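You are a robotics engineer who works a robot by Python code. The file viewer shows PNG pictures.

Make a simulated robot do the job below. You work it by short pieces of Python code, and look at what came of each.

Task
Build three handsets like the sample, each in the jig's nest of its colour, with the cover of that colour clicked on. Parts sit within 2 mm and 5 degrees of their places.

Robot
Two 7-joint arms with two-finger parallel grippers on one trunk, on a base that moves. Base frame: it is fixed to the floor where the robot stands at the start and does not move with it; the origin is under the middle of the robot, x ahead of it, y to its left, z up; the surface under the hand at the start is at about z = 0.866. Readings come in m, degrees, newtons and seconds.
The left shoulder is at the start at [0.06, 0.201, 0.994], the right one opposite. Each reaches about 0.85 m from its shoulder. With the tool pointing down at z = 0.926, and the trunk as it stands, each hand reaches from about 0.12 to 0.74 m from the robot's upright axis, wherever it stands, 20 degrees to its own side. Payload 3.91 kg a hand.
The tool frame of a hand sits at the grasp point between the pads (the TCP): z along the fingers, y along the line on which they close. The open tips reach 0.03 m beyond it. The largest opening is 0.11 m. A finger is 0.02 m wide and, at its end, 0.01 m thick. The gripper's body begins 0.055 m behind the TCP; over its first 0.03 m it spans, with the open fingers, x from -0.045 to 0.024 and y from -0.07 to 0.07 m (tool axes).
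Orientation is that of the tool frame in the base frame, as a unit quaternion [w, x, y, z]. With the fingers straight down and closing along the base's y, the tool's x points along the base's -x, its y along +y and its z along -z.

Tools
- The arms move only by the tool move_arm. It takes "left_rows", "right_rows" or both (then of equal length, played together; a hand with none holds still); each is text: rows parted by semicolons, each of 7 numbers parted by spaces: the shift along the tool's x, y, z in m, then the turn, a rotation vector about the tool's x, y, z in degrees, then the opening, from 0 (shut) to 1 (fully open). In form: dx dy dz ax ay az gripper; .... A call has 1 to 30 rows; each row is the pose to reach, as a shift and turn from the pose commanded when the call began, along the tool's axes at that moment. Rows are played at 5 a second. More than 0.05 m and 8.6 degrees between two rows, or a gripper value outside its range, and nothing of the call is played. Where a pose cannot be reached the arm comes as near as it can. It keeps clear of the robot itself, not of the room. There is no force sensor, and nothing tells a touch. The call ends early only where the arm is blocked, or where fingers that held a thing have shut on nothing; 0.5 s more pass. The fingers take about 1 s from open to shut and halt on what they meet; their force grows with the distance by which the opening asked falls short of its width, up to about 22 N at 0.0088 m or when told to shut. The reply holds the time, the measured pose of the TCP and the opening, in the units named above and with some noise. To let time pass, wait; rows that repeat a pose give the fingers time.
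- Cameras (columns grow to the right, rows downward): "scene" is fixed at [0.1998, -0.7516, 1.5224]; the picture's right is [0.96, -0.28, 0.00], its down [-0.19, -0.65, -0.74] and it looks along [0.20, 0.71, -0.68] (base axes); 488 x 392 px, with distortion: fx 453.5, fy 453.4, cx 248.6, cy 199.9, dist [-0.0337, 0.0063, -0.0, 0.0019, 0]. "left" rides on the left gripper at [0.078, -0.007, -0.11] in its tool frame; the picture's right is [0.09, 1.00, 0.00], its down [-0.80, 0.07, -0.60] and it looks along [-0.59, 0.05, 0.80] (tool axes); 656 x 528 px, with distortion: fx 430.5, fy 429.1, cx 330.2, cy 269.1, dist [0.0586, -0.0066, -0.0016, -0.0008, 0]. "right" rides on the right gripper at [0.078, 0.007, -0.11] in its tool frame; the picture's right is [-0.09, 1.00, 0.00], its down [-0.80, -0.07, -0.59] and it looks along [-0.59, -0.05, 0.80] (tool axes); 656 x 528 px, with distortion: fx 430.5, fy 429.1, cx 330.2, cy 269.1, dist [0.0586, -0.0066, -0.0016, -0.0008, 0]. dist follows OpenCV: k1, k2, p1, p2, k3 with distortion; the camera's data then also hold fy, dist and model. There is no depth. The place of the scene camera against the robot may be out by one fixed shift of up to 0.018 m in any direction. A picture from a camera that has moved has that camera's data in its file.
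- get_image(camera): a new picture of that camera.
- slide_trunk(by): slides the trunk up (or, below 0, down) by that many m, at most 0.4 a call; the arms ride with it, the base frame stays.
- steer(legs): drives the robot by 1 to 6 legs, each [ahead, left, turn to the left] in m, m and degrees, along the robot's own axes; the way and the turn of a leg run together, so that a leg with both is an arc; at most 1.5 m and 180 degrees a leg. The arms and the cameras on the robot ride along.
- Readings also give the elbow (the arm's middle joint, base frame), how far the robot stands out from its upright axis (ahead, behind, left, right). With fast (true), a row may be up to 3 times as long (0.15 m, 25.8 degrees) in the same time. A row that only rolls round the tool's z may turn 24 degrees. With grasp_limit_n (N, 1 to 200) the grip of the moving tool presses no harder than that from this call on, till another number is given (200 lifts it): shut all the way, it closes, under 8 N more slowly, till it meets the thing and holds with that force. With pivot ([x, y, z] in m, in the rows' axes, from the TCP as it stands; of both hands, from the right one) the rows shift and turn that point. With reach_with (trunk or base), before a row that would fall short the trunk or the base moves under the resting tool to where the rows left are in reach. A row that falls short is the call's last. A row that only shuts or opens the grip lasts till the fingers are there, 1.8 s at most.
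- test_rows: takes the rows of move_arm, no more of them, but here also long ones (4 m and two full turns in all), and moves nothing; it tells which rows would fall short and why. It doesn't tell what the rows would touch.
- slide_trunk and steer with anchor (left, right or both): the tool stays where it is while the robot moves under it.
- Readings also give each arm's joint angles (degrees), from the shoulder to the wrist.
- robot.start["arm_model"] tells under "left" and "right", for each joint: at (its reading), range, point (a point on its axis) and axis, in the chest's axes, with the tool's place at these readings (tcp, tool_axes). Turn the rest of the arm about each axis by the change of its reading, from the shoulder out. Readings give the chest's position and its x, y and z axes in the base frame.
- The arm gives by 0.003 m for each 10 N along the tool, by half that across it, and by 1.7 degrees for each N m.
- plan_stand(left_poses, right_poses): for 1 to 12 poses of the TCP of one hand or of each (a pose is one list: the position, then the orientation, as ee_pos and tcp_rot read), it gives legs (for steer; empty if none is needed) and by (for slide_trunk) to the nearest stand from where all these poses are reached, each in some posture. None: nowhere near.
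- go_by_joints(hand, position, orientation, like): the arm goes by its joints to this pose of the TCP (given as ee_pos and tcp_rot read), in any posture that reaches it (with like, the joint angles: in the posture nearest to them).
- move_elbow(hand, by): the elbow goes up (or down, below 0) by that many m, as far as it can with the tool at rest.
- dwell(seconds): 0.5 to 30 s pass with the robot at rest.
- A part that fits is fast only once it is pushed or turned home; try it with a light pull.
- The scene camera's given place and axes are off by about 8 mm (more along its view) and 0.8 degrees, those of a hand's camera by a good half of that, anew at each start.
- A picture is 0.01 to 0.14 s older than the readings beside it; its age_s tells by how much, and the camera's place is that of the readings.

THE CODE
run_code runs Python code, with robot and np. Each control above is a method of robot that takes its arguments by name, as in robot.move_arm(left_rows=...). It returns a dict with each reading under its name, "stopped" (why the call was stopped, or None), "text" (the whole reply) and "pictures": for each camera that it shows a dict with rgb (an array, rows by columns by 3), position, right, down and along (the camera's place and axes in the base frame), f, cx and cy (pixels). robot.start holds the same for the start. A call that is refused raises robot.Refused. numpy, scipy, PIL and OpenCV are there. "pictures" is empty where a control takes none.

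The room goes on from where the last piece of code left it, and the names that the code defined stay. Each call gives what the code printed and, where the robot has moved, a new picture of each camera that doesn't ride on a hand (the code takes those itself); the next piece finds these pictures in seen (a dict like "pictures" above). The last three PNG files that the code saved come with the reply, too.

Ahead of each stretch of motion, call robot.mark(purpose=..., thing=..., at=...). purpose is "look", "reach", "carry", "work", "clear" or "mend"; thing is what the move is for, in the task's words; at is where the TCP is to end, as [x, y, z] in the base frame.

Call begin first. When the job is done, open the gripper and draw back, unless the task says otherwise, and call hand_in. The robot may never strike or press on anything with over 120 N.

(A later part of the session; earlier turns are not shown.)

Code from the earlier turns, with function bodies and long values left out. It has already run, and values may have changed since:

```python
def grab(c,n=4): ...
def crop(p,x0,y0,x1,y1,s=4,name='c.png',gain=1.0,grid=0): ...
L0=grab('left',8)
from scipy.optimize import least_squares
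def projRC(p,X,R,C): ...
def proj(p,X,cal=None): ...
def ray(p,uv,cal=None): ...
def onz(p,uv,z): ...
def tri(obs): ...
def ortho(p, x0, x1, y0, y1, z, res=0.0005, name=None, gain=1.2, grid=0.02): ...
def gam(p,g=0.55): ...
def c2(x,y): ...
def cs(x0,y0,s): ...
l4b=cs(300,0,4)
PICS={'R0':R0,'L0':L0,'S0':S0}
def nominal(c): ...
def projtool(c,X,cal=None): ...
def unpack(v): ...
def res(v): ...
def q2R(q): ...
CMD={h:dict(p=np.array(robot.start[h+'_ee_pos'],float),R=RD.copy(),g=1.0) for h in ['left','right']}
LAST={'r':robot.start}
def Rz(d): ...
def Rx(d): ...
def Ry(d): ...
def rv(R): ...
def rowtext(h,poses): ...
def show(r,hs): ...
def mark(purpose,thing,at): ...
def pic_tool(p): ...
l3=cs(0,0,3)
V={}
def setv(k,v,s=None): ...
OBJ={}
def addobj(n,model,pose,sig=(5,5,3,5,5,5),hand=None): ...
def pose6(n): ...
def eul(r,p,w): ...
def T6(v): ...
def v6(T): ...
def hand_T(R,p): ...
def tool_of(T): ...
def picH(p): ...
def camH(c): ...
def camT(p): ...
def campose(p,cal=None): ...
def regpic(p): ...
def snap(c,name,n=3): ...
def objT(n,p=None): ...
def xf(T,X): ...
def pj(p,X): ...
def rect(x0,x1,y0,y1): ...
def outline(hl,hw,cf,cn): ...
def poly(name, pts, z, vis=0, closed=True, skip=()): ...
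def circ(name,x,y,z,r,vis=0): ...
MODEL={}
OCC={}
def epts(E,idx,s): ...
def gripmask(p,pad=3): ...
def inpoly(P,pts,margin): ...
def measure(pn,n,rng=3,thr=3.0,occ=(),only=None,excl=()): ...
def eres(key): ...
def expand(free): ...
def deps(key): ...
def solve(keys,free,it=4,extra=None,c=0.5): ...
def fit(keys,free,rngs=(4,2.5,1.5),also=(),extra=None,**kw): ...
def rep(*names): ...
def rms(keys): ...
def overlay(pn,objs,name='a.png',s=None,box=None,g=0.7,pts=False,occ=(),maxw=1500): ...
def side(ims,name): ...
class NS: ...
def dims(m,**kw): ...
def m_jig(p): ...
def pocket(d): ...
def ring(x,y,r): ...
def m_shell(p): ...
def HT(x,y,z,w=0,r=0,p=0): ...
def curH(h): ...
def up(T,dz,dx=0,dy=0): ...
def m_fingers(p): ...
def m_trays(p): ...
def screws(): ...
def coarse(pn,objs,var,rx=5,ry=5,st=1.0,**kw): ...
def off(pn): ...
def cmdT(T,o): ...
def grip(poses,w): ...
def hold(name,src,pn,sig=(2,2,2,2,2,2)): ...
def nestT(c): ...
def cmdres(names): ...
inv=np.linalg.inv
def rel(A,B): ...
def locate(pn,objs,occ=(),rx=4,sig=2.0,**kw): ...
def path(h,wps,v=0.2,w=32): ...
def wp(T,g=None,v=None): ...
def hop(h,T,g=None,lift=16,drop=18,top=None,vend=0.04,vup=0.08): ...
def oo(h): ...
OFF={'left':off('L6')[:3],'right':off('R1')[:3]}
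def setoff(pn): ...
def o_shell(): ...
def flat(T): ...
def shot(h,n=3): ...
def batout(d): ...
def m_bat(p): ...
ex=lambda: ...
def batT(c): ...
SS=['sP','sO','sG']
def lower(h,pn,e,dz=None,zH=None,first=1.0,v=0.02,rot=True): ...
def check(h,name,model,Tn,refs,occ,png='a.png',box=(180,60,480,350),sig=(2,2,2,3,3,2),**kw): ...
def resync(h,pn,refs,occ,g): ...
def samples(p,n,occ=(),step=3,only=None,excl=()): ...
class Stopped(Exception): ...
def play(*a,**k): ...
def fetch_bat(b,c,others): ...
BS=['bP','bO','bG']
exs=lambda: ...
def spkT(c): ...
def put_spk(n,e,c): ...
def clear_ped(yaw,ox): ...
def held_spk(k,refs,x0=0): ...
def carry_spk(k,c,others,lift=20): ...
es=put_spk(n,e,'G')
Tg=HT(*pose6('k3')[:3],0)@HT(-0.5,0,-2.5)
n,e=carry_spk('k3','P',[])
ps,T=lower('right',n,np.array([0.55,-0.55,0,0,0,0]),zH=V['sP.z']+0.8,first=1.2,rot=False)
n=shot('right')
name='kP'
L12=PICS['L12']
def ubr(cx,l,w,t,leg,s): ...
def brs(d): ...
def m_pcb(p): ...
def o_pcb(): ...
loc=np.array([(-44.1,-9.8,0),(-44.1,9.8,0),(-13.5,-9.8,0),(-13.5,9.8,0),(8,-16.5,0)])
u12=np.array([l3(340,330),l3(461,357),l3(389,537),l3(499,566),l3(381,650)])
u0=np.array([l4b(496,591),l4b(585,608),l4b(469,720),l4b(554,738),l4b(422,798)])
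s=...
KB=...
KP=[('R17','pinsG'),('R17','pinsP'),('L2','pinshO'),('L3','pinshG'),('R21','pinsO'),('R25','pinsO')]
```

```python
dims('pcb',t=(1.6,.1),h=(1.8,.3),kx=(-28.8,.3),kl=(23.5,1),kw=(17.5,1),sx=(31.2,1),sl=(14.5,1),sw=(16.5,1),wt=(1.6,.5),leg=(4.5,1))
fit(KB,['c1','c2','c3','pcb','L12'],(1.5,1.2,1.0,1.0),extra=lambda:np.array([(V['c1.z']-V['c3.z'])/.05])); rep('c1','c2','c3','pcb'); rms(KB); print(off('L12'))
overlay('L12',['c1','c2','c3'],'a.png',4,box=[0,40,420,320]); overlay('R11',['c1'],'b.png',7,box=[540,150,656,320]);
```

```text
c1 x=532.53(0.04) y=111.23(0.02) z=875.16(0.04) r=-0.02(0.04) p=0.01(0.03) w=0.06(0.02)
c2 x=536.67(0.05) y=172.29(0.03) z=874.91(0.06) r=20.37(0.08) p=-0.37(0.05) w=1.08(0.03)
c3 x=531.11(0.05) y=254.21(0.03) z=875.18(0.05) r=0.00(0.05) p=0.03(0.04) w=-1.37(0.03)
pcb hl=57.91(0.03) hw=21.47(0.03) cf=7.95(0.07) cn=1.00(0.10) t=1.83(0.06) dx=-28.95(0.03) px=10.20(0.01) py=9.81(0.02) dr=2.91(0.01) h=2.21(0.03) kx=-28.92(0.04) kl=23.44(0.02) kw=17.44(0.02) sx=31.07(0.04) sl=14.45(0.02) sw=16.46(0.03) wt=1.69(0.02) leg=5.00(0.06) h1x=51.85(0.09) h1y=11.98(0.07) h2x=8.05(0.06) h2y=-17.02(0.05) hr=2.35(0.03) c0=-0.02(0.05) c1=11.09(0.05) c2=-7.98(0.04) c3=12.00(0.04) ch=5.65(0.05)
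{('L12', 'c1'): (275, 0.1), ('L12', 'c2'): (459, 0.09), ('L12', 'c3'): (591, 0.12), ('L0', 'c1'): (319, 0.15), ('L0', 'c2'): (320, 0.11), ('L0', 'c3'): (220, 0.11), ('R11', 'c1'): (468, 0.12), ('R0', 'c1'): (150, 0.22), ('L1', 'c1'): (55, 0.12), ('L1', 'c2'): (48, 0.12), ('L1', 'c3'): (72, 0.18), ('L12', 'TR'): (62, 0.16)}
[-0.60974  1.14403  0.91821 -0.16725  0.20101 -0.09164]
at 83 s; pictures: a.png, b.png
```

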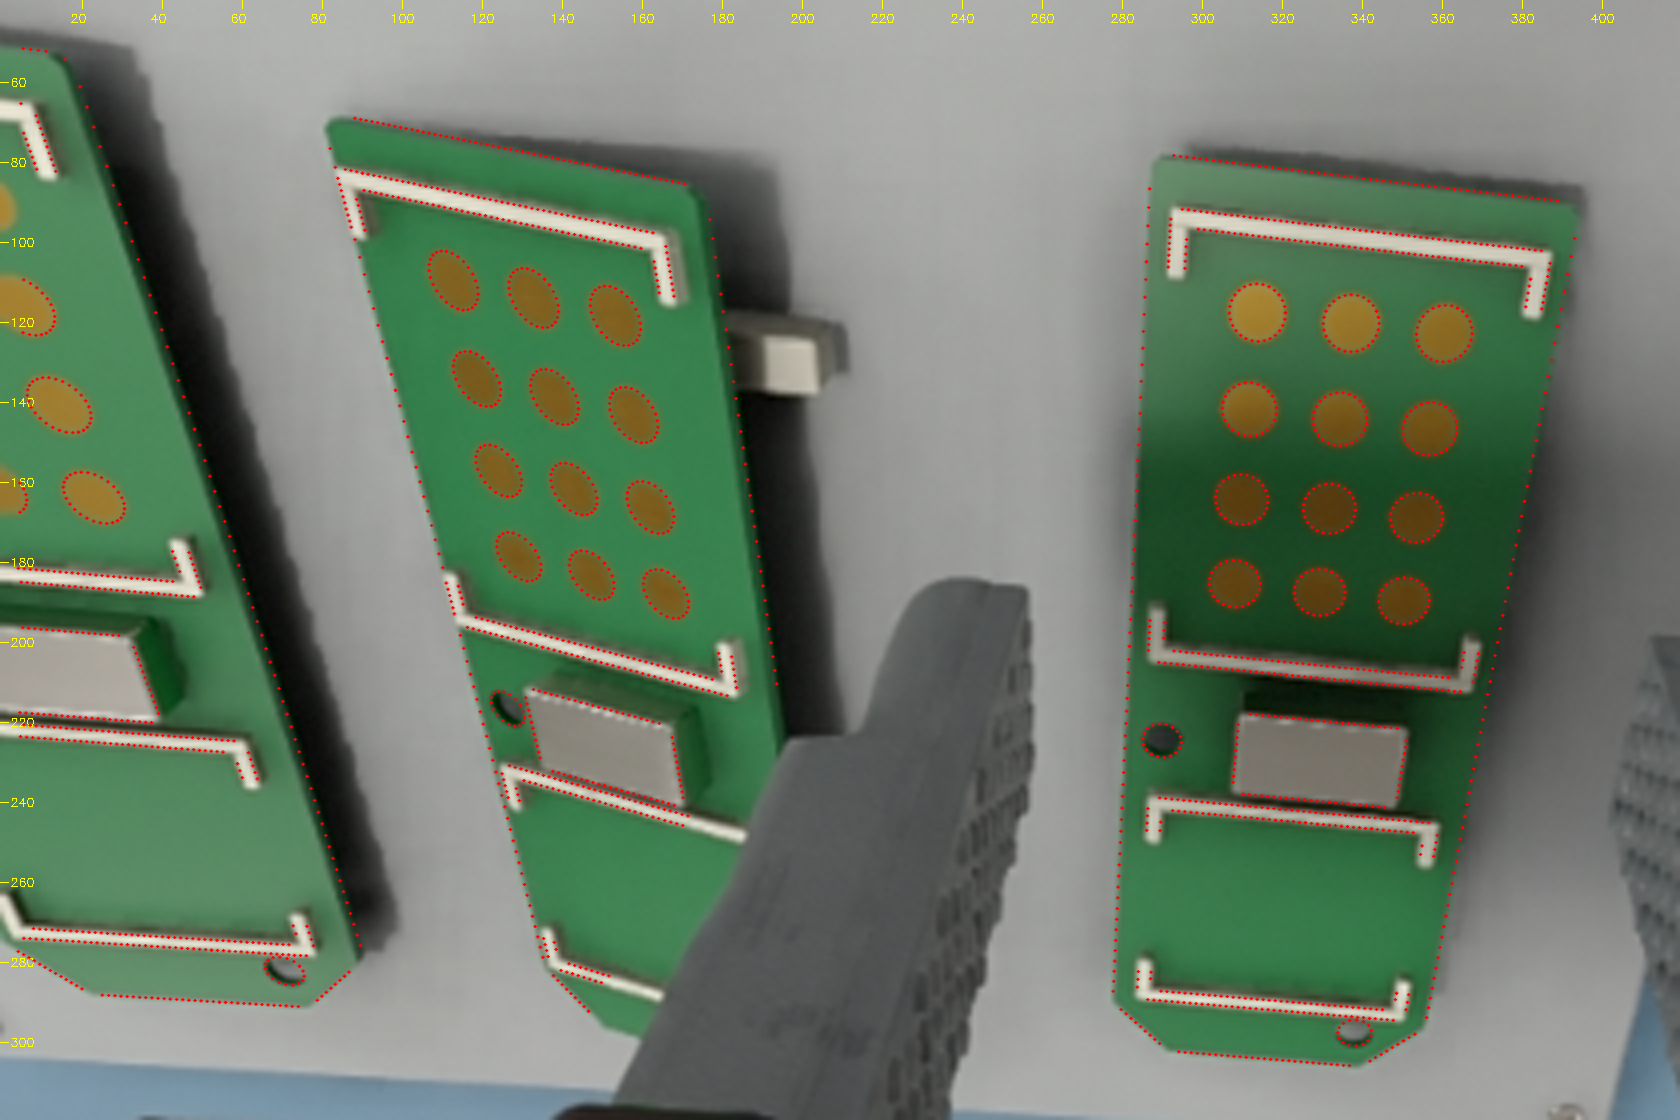

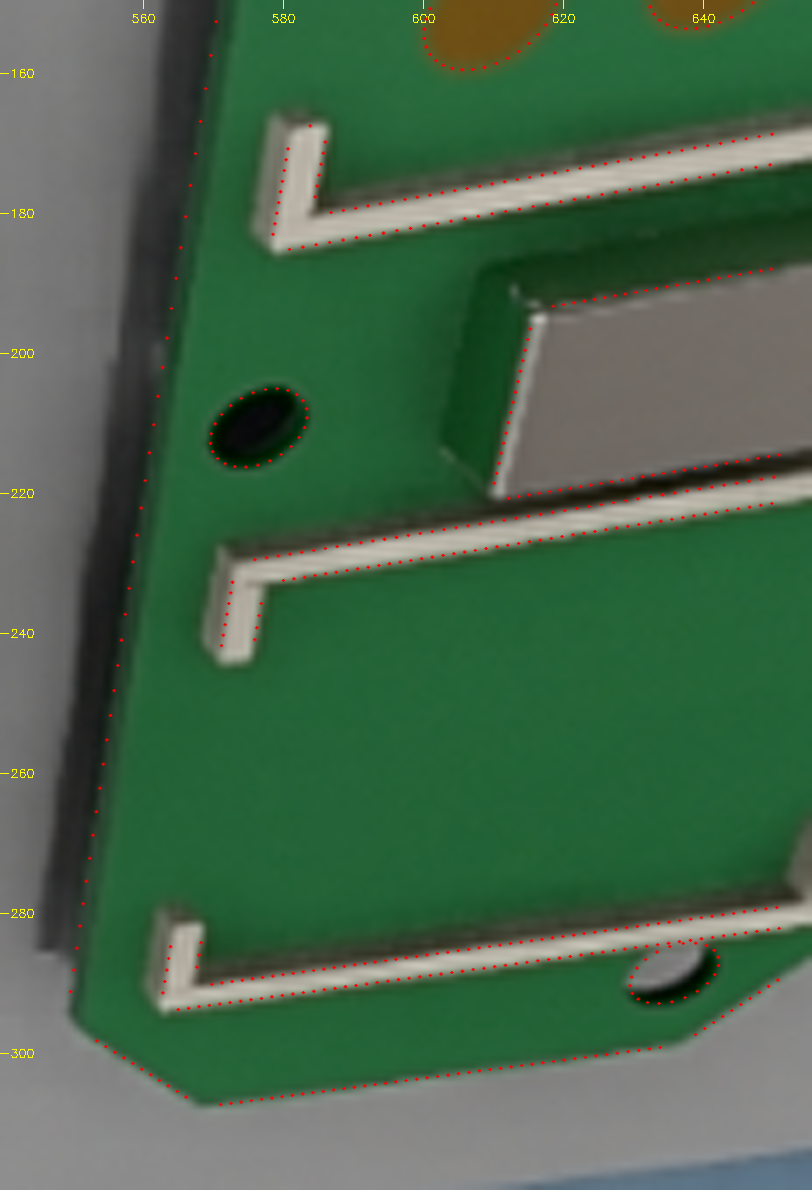

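```python
setv('pcb.t',1.6,.1); setoff('L12'); KS=['kP','kO','kG']
def pcbT(c): return objT('s'+c)@HT(0.12,0.03,V['pcb.t'])
GB=HT(0,0,-2.3)
T=cmdT(flat(objT('c3'))@GB,OFF['left'])
c=curH('right'); Tr=HT(512,-345,915)
rp=path('right',[wp(up(c,14),None,0.08),wp(up(c,42,45,-85),44),wp(Tr,44)])
lp=path('left',[wp(up(T,16),52,0.04),wp(T,52,0.025)])
mark('reach','circuit board',tool_of(T)[0])
play(left=lp,right=rp)
nr=shot('right'); n=shot('left'); locate(n,['c3','c2','TR'],rx=2); setoff(n); print(rel(flat(objT('c3'))@GB,picH(PICS[n])))
overlay(n,['c3','c2','F'],'a.png',2,box=[0,0,656,350]); crop(PICS[nr],0,0,656,360,3,'b.png',1.2,20); print(nr)
```

```text
left t 85.4 cmd [0.5317 0.2531 0.902 ] err mm [-1.5  1.3  0.3] rot [-0.11  0.46  0.22] w 0.0518 stopped None
right t 85.4 cmd [ 0.512 -0.345  0.945] err mm [ 0.6 -0.9 -0.5] rot [0.23 0.   0.23] w 0.0428 stopped None
L13 off [-1.38  0.66  0.82 -0.14  0.42  0.2 ] H [530.33 253.72 872.79  -0.14   0.42  -1.17] sd [0.01 0.01 0.03 0.02 0.02 0.01]
{('L13', 'c3'): (761, 0.15), ('L13', 'c2'): (628, 0.12), ('L13', 'TR'): (15, 0.74)}
[-0.76 -0.51 -0.09 -0.14  0.42  0.2 ]
R27
at 85 s; pictures: scene, a.png, b.png
```

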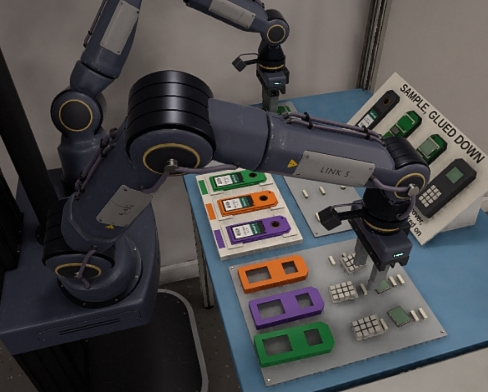

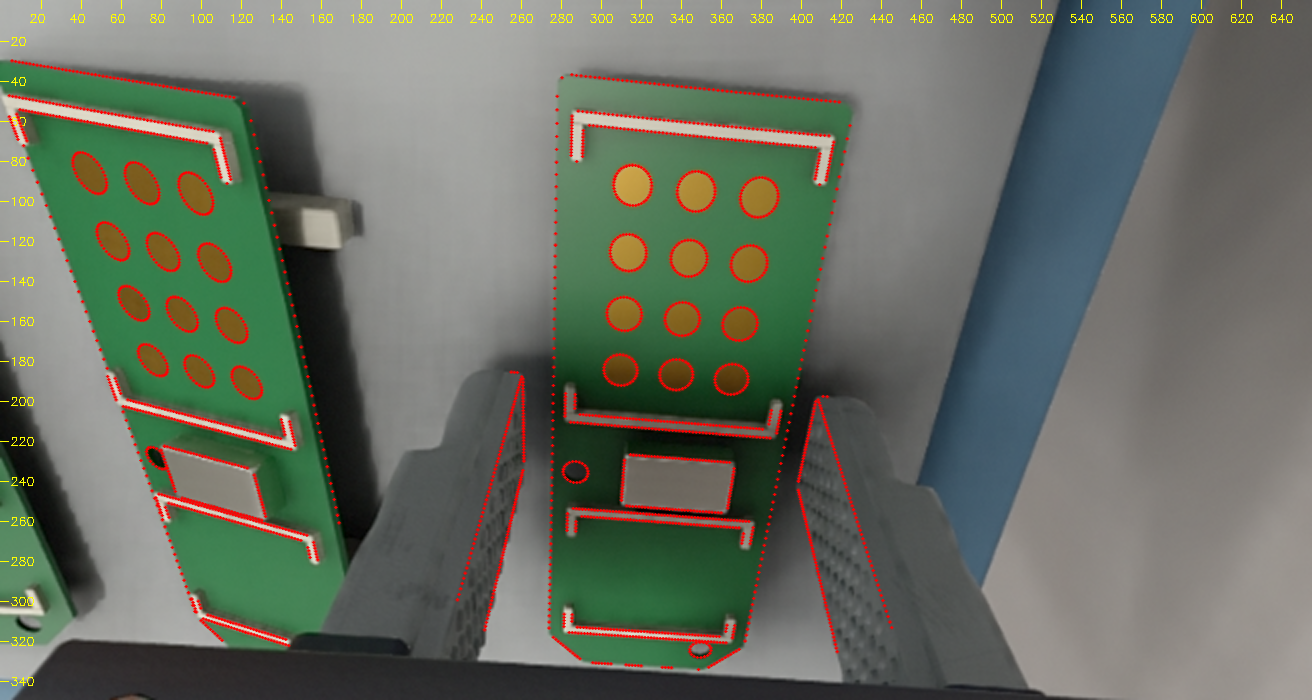

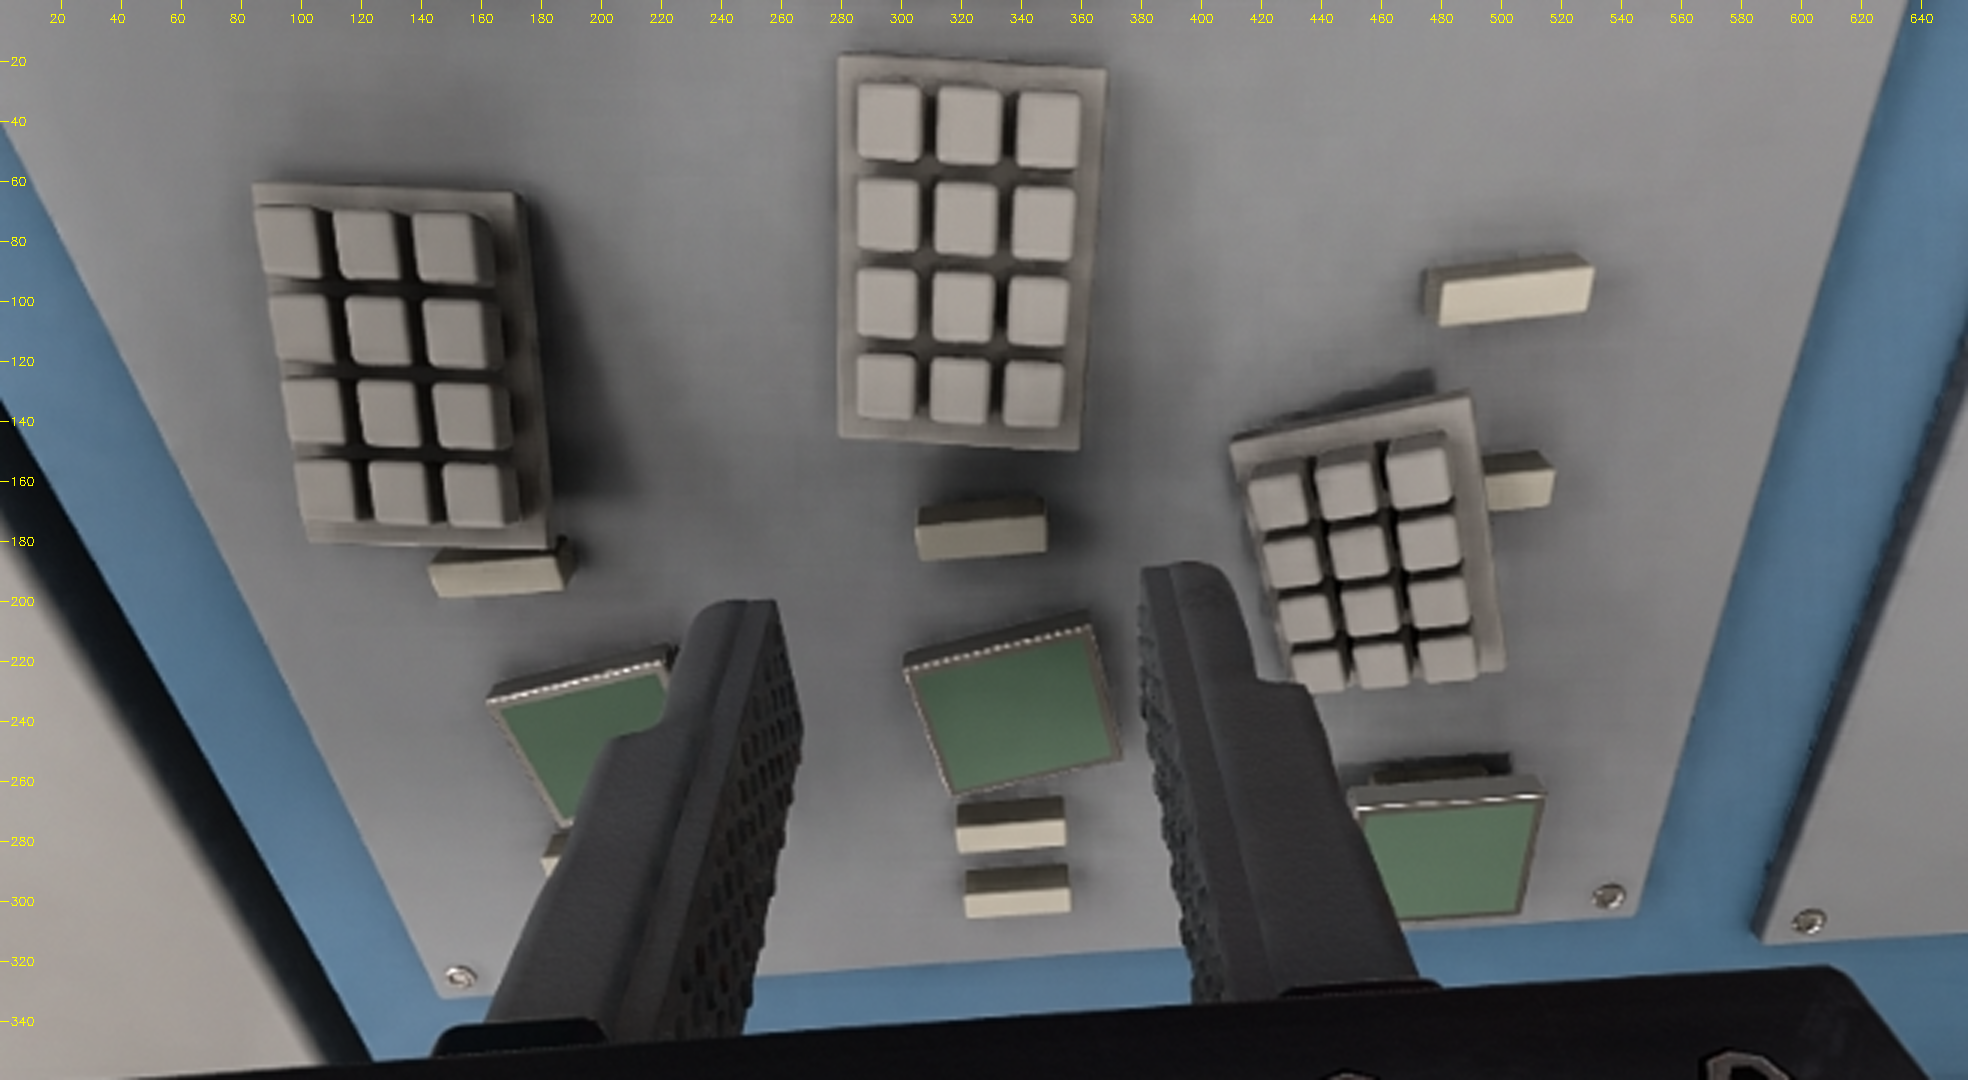

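```python
def close(h,**k): return play(**{h:[(CMD[h]['p'],CMD[h]['R'],0)]},**k)
def held_pcb(c,G,wr):
    h='h'+c; n=shot('left'); addobj(h,'pcb',v6(inv(G)),(2,2,2,3,3,3),hand=True); coarse(n,[h],h,rx=2.5,ry=1.5,only=['d','k','s']); fit([(n,h)],[h],(3,2,1.2)); rep(h); rms([(n,h)])
    overlay(n,[h],'b.png',2,box=[0,0,656,350]); e=rel(inv(G),T6(pose6(h)))
    assert wr[0]<LAST['r']['left_grip_width']*1000<wr[1] and abs(e[2])<1.2 and max(abs(e[3:]))<2
def carry_pcb(b,c,others,lift=18):
    h='h'+b
    T=cmdT(flat(pcbT(c))@inv(flat(T6(pose6(h)))),[-1,0.8,0.7])
    mark('carry','circuit board',tool_of(up(T,1.5))[0])
    play(left=hop('left',flat(up(T,10.5)),lift=lift,drop=12,top=917))
    n=shot('left'); oc=[h]+SS+others; locate(n,['J']+SS+[x for x in BS if 'c'+x[1] not in others]+others,occ=oc); setoff(n)
    fit([(n,h)],[h],(2,1.2)); rep(h); e=rel(pcbT(c)@HT(30,0,0),objT(h,PICS[n])@HT(30,0,0)); print('at pins',e)
    overlay(n,[h,'J']+SS,'a.png',2,box=[0,0,656,350],occ=oc); return n,rel(pcbT(c),objT(h,PICS[n]))
close('left',grasp_limit_n=12)
held_pcb('c3',GB,(41,44))
n,e=carry_pcb('c3','P',[]); print(e)
```

```text
left t 86.6 cmd [0.5317 0.2531 0.902 ] err mm [-1.5  1.3  0.8] rot [-0.23  0.23 -0.12] w 0.0421 stopped None
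hc3 x=0.55(0.03) y=-0.06(0.01) z=1.91(0.06) r=0.20(0.12) p=-0.11(0.05) w=0.07(0.02)
{('L14', 'hc3'): (732, 0.16)}
left t 91.1 cmd [ 0.3786 -0.16    0.922 ] err mm [-2.2  0.7  1.6] rot [-0.11  0.34 -0.47] w 0.0421 stopped None
L15 off [-2.31  1.5   1.62  0.02  0.15 -0.44] H [ 376.28 -158.49  893.58    0.02    0.15   -0.43] sd [0.02 0.02 0.06 0.03 0.03 0.01]
{('L15', 'J'): (315, 0.35), ('L15', 'sP'): (117, 0.24), ('L15', 'sO'): (257, 0.26), ('L15', 'sG'): (61, 0.43), ('L15', 'bO'): (167, 0.18)}
hc3 x=0.55(0.03) y=-0.05(0.01) z=1.91(0.06) r=0.17(0.12) p=-0.11(0.05) w=0.07(0.02)
at pins [-1.3   0.48 11.39  0.19  0.05 -0.44]
[-1.3   0.71 11.42  0.19  0.05 -0.44]
at 91 s; pictures: scene, b.png, a.png
```

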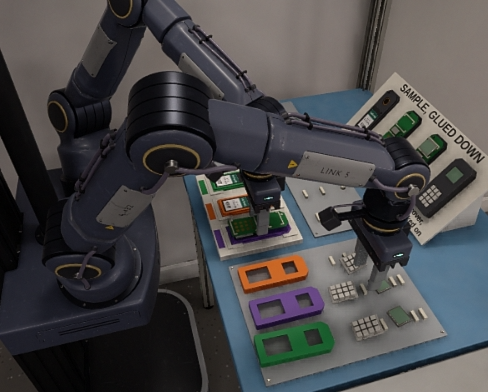

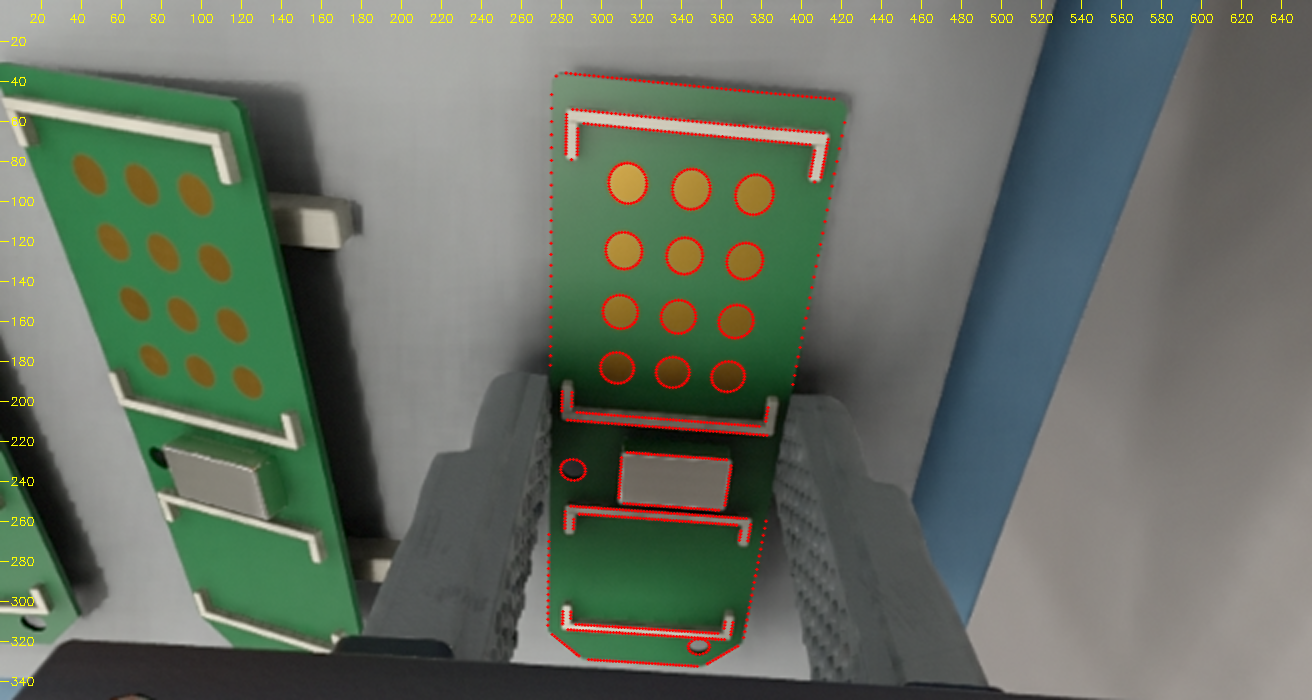

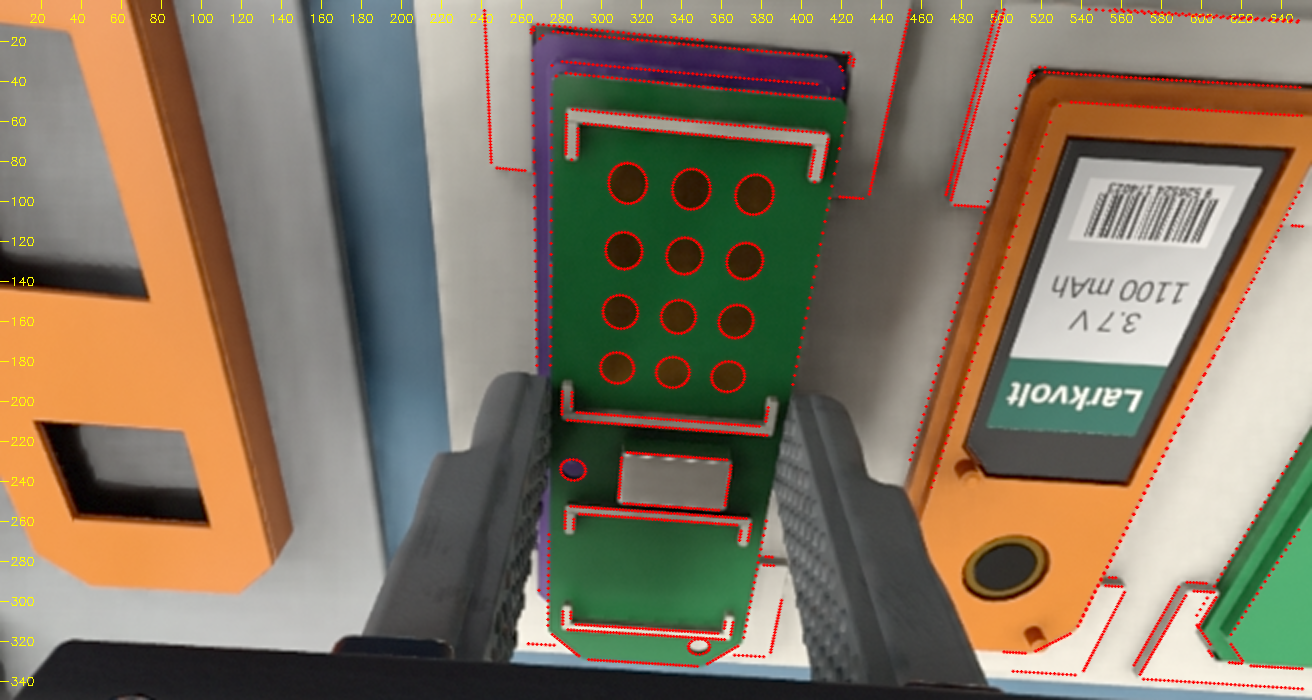

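```python
def look_pcb(h,c,others):
    n=shot('left'); oc=[h]+SS+others; locate(n,['J']+SS+[x for x in BS if 'c'+x[1] not in others]+others,occ=oc,rx=2); setoff(n)
    fit([(n,h)],[h],(2,1.2)); print('at pins',rel(pcbT(c)@HT(30,0,0),objT(h,PICS[n])@HT(30,0,0)))
    return n,rel(pcbT(c),objT(h,PICS[n]))
def put_pcb(n,e,h,c,others,zH=1.0,w=51):
    if max(abs(e[:2]))>0.7 or abs(e[5])>0.4:
        ps,T=lower('left',n,e,dz=e[2]-7.0,first=(e[2]-7)/2); play(left=ps)
        n,e=look_pcb(h,c,others); print(e); assert max(abs(e[:2]))<0.8 and abs(e[5])<0.5
    ps,T=lower('left',n,e*0.8,zH=V['s'+c+'.z']+zH,first=0.6,v=0.012)
    mark('carry','circuit board',tool_of(T)[0])
    play(left=grip(ps,w))
    es=check('left','c'+c,'pcb',pcbT(c),['J']+SS+[x for x in BS if 'c'+x[1] not in others+['c'+c]]+others,SS+others,png='c.png',box=(220,10,480,345))
    return es
es=put_pcb(n,e,'hc3','P',[])
```

```text
left t 92.1 cmd [ 0.3799 -0.1607  0.9175] err mm [-0.1  2.4  0.4] rot [ 0.11  0.46 -0.07] w 0.0421 stopped None
L16 off [-1.79  1.84  1.51  0.13  0.25 -0.11] H [ 378.1  -158.86  889.05    0.13    0.25    0.07] sd [0.02 0.02 0.06 0.03 0.03 0.01]
{('L16', 'J'): (281, 0.38), ('L16', 'sP'): (117, 0.43), ('L16', 'sO'): (199, 0.26), ('L16', 'sG'): (54, 0.35), ('L16', 'bO'): (173, 0.16)}
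at pins [0.53 0.39 6.77 0.29 0.17 0.08]
[0.53 0.35 6.86 0.29 0.17 0.08]
left t 93.6 cmd [ 0.3795 -0.161   0.912 ] err mm [-0.7  3.   3. ] rot [ 0.11 -0.11 -0.07] w 0.0514 stopped None
L17 off [-1.06  1.93  2.48 -0.02 -0.23 -0.15] H [ 378.41 -159.05  884.45   -0.02   -0.23    0.03] sd [0.02 0.02 0.05 0.02 0.03 0.01]
{('L17', 'J'): (264, 0.2), ('L17', 'sP'): (199, 0.21), ('L17', 'sO'): (179, 0.25), ('L17', 'sG'): (44, 0.31), ('L17', 'bO'): (176, 0.16)}
seat error cP [ 0.34 -0.45 -0.09  0.1  -0.15 -0.01]
{('L17', 'cP'): (760, 0.16)}
at 94 s; pictures: scene, c.png
```

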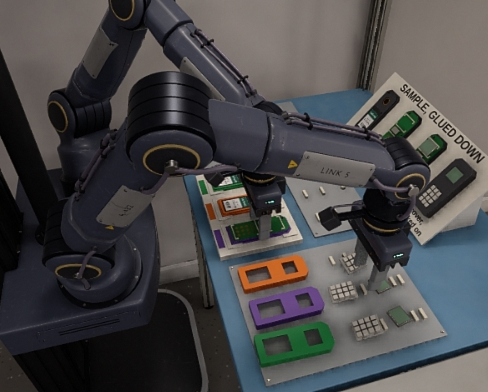

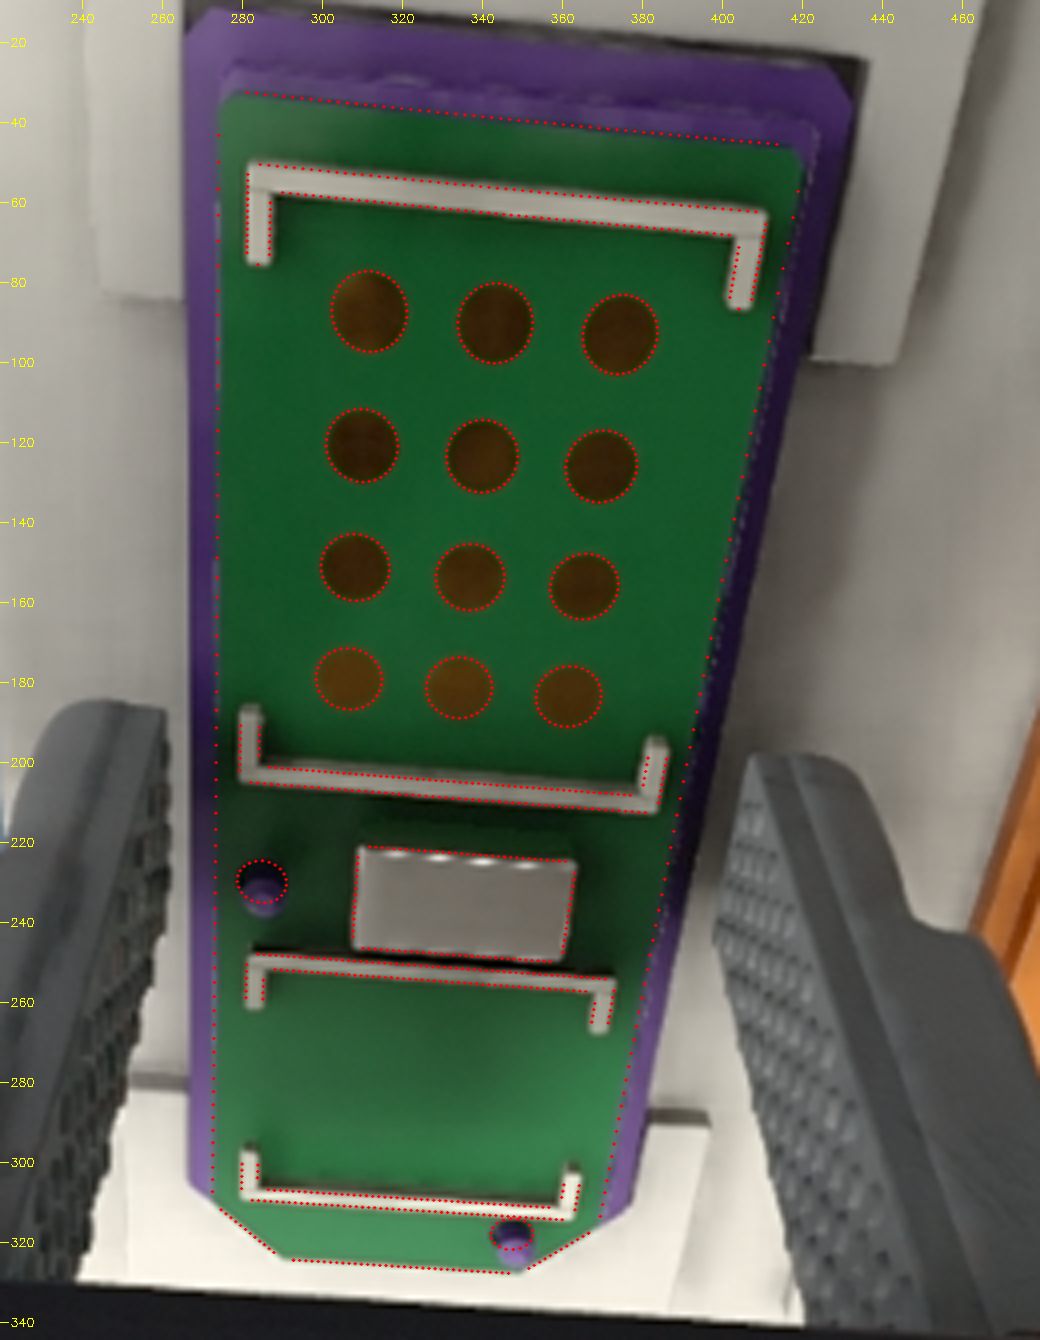

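```python
Tg=flat(objT('c1'))@GB; T=cmdT(Tg,[-1.0,1.0,1.0])
mark('reach','circuit board',tool_of(T)[0])
play(left=hop('left',T,51.5,lift=16,drop=24,top=912))
n=shot('left'); locate(n,['c1','c2','TR'],rx=2); setoff(n); e=rel(Tg,picH(PICS[n])); print(e)
assert max(abs(e[:2]))<2
if abs(e[2])>0.55: play(left=grip(path('left',[wp(up(curH('left'),-e[2]),None,0.02)]),0))
else: close('left')
held_pcb('c1',GB,(41,44))
n,e=carry_pcb('c1','O',['cP']); print(e)
```

```text
left t 96.9 cmd [0.5335 0.1102 0.9019] err mm [-1.   1.2  0.4] rot [-0.11  0.23 -0.06] w 0.0514 stopped None
L18 off [-1.18  1.56  1.36 -0.2   0.2  -0.  ] H [532.35 111.79 873.23  -0.2    0.2    0.05] sd [0.01 0.01 0.03 0.03 0.03 0.01]
{('L18', 'c1'): (771, 0.18), ('L18', 'c2'): (561, 0.14), ('L18', 'TR'): (44, 0.86)}
[-0.18  0.56  0.36 -0.2   0.2  -0.  ]
left t 97.9 cmd [0.5335 0.1102 0.9019] err mm [-1.7  0.6  0.3] rot [-0.    0.23 -0.06] w 0.0421 stopped None
hc1 x=0.09(0.03) y=-0.05(0.01) z=1.97(0.06) r=0.40(0.12) p=-0.20(0.05) w=0.01(0.02)
{('L19', 'hc1'): (732, 0.18)}
left t 100.6 cmd [ 0.3789 -0.0798  0.9219] err mm [-1.4  0.1  1.5] rot [-0.    0.34 -0.03] w 0.0423 stopped None
L20 off [-1.3   0.9   1.21  0.1   0.22 -0.13] H [377.6  -78.87 893.07   0.1    0.22  -0.1 ] sd [0.01 0.01 0.02 0.02 0.02 0.01]
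{('L20', 'J'): (309, 0.35), ('L20', 'sP'): (113, 0.3), ('L20', 'sO'): (105, 0.34), ('L20', 'sG'): (264, 0.37), ('L20', 'bG'): (168, 0.45), ('L20', 'cP'): (757, 0.17)}
hc1 x=0.12(0.03) y=-0.05(0.01) z=1.92(0.06) r=0.41(0.12) p=-0.24(0.05) w=0.01(0.02)
at pins [-0.27  0.03 10.96  0.5  -0.01 -0.13]
[-0.27  0.1  10.96  0.5  -0.01 -0.13]
at 101 s; pictures: scene, b.png, a.png
```

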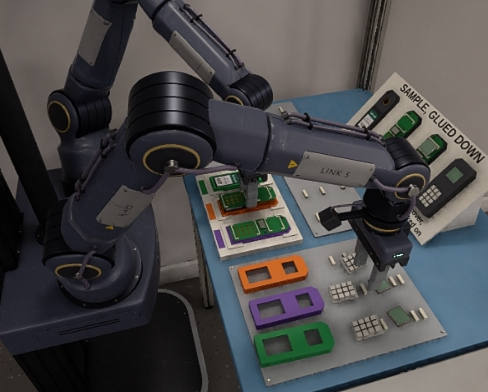

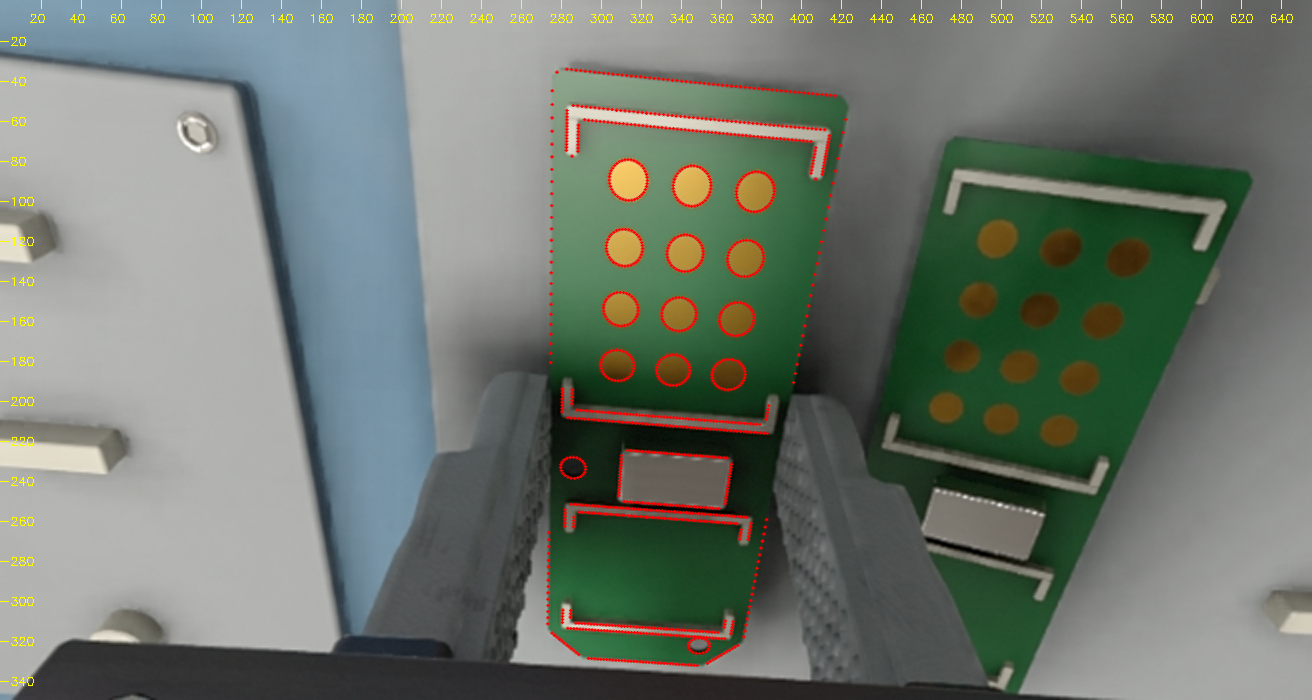

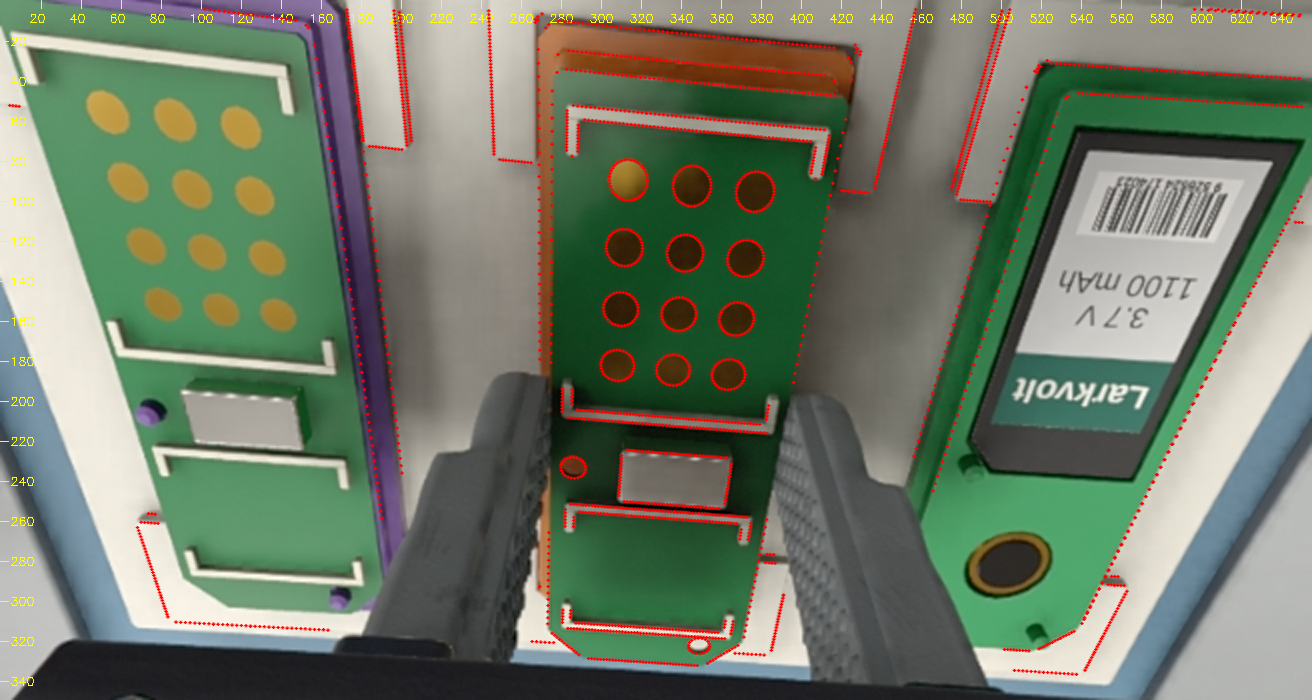

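```python
es=put_pcb(n,e*[0,1,1,1,1,1],'hc1','O',['cP'])
assert abs(es[2])<0.5 and max(abs(es[3:5]))<0.8
KB2=[('L13','c2'),('L18','c2'),('L12','c2'),('L0','c2')]; fit(KB2,['c2'],(1.2,)); rep('c2')
GC=HT(5.5,2,3.0); Tg=objT('c2')@GC; T=cmdT(Tg,[-1.1,1.2,1.1])
c=curH('left'); A=up(c,16); B=T@HT(0,0,24); M=T6((v6(A)+v6(B))/2); M[2,3]=914
mark('reach','circuit board',tool_of(T)[0])
play(left=path('left',[wp(A,None,0.08),wp(M,34),wp(B,31),wp(T@HT(0,0,9),31,0.04)]))
n=shot('left'); locate(n,['c2'],rx=3); setoff(n); e=rel(Tg,picH(PICS[n])); print(e)
overlay(n,['c2','TR','F'],'a.png',2,box=[0,0,656,350]);
```

```text
left t 102.5 cmd [ 0.3789 -0.0798  0.9122] err mm [-0.6  1.6  1.6] rot [ 0.11  0.46 -0.03] w 0.0513 stopped None
L21 off [-1.31  1.92  1.92  0.15  0.24 -0.11] H [377.59 -77.93 884.14   0.15   0.24  -0.08] sd [0.01 0.01 0.02 0.02 0.02 0.01]
{('L21', 'J'): (318, 0.35), ('L21', 'sP'): (107, 0.3), ('L21', 'sO'): (138, 0.45), ('L21', 'sG'): (193, 0.72), ('L21', 'bG'): (175, 0.36), ('L21', 'cP'): (744, 0.16)}
seat error cO [-0.59  0.55 -0.08  0.21 -0.09 -0.12]
{('L21', 'cO'): (762, 0.16)}
c2 x=536.68(0.01) y=172.29(0.01) z=874.90(0.01) r=20.33(0.03) p=-0.39(0.02) w=1.09(0.01)
left t 105.7 cmd [0.5433 0.1585 0.9139] err mm [-0.1  2.3  0.6] rot [ 0.17  0.32 -0.06] w 0.0304 stopped None
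L22 off [-0.43  1.89  0.92  0.11  0.29 -0.09] H [542.82 170.79 886.71  20.44  -0.1    1.  ] sd [0.02 0.03 0.05 0.06 0.04 0.03]
{('L22', 'c2'): (656, 0.15)}
[ 0.68  0.57  8.59  0.11  0.24 -0.18]
at 106 s; pictures: scene, c.png, a.png
```

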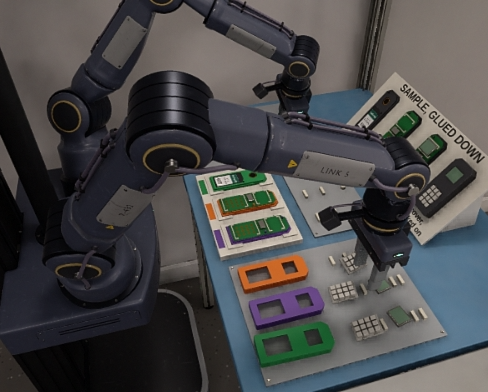

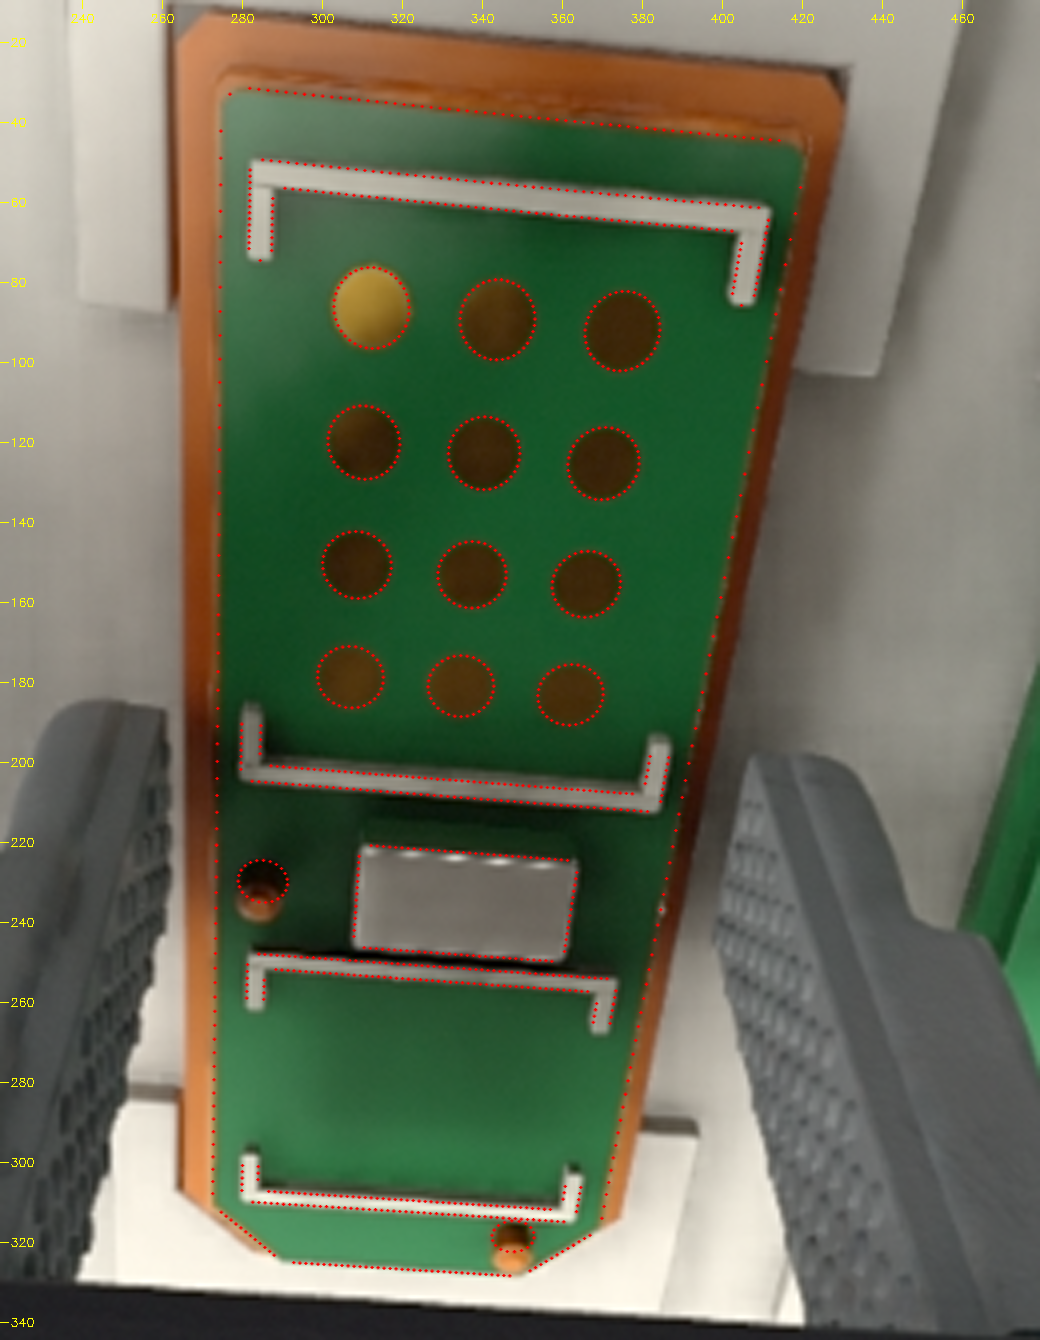

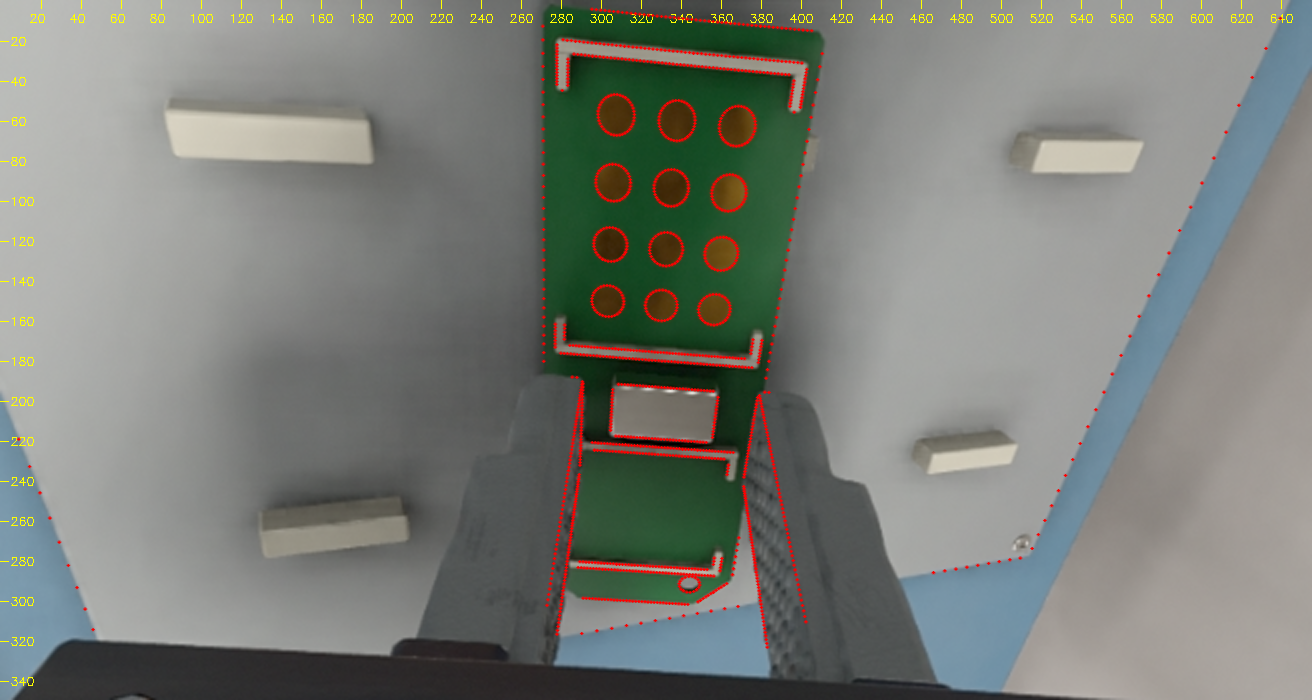

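```python
T=cmdT(Tg,OFF['left'])
mark('reach','circuit board',tool_of(T)[0])
play(left=path('left',[wp(T,26.5,0.02)]))
n=shot('left'); locate(n,['c2'],rx=2); setoff(n); e=rel(Tg,picH(PICS[n])); print(e)
assert max(abs(e[:3]))<1.6 and max(abs(off(n)[3:]))<0.7
if abs(e[2])>0.45 or abs(e[1])>0.8: play(left=grip(path('left',[wp(curH('left')@HT(0,-e[1],-e[2]),None,0.02)]),0),grasp_limit_n=15)
else: close('left',grasp_limit_n=15)
held_pcb('c2',GC,(18,21))
```

```text
left t 106.6 cmd [0.5426 0.1609 0.9057] err mm [-1.   0.9  1.3] rot [0.28 0.41 0.08] w 0.0274 stopped None
L23 off [-1.27  1.78  1.16  0.23  0.29 -0.08] H [541.3  173.12 878.69  20.57  -0.1    1.01] sd [0.02 0.03 0.05 0.06 0.04 0.03]
{('L23', 'c2'): (633, 0.15)}
[-0.84  0.    0.27  0.23  0.24 -0.18]
left t 107.6 cmd [0.5426 0.1609 0.9057] err mm [-0.5  1.9  2.2] rot [-0.41  0.09 -0.1 ] w 0.019 stopped None
hc2 x=-4.68(0.02) y=-2.07(0.02) z=-3.64(0.06) r=-0.18(0.22) p=-0.42(0.05) w=0.11(0.03)
{('L24', 'hc2'): (580, 0.14)}
at 108 s; pictures: scene, b.png
```

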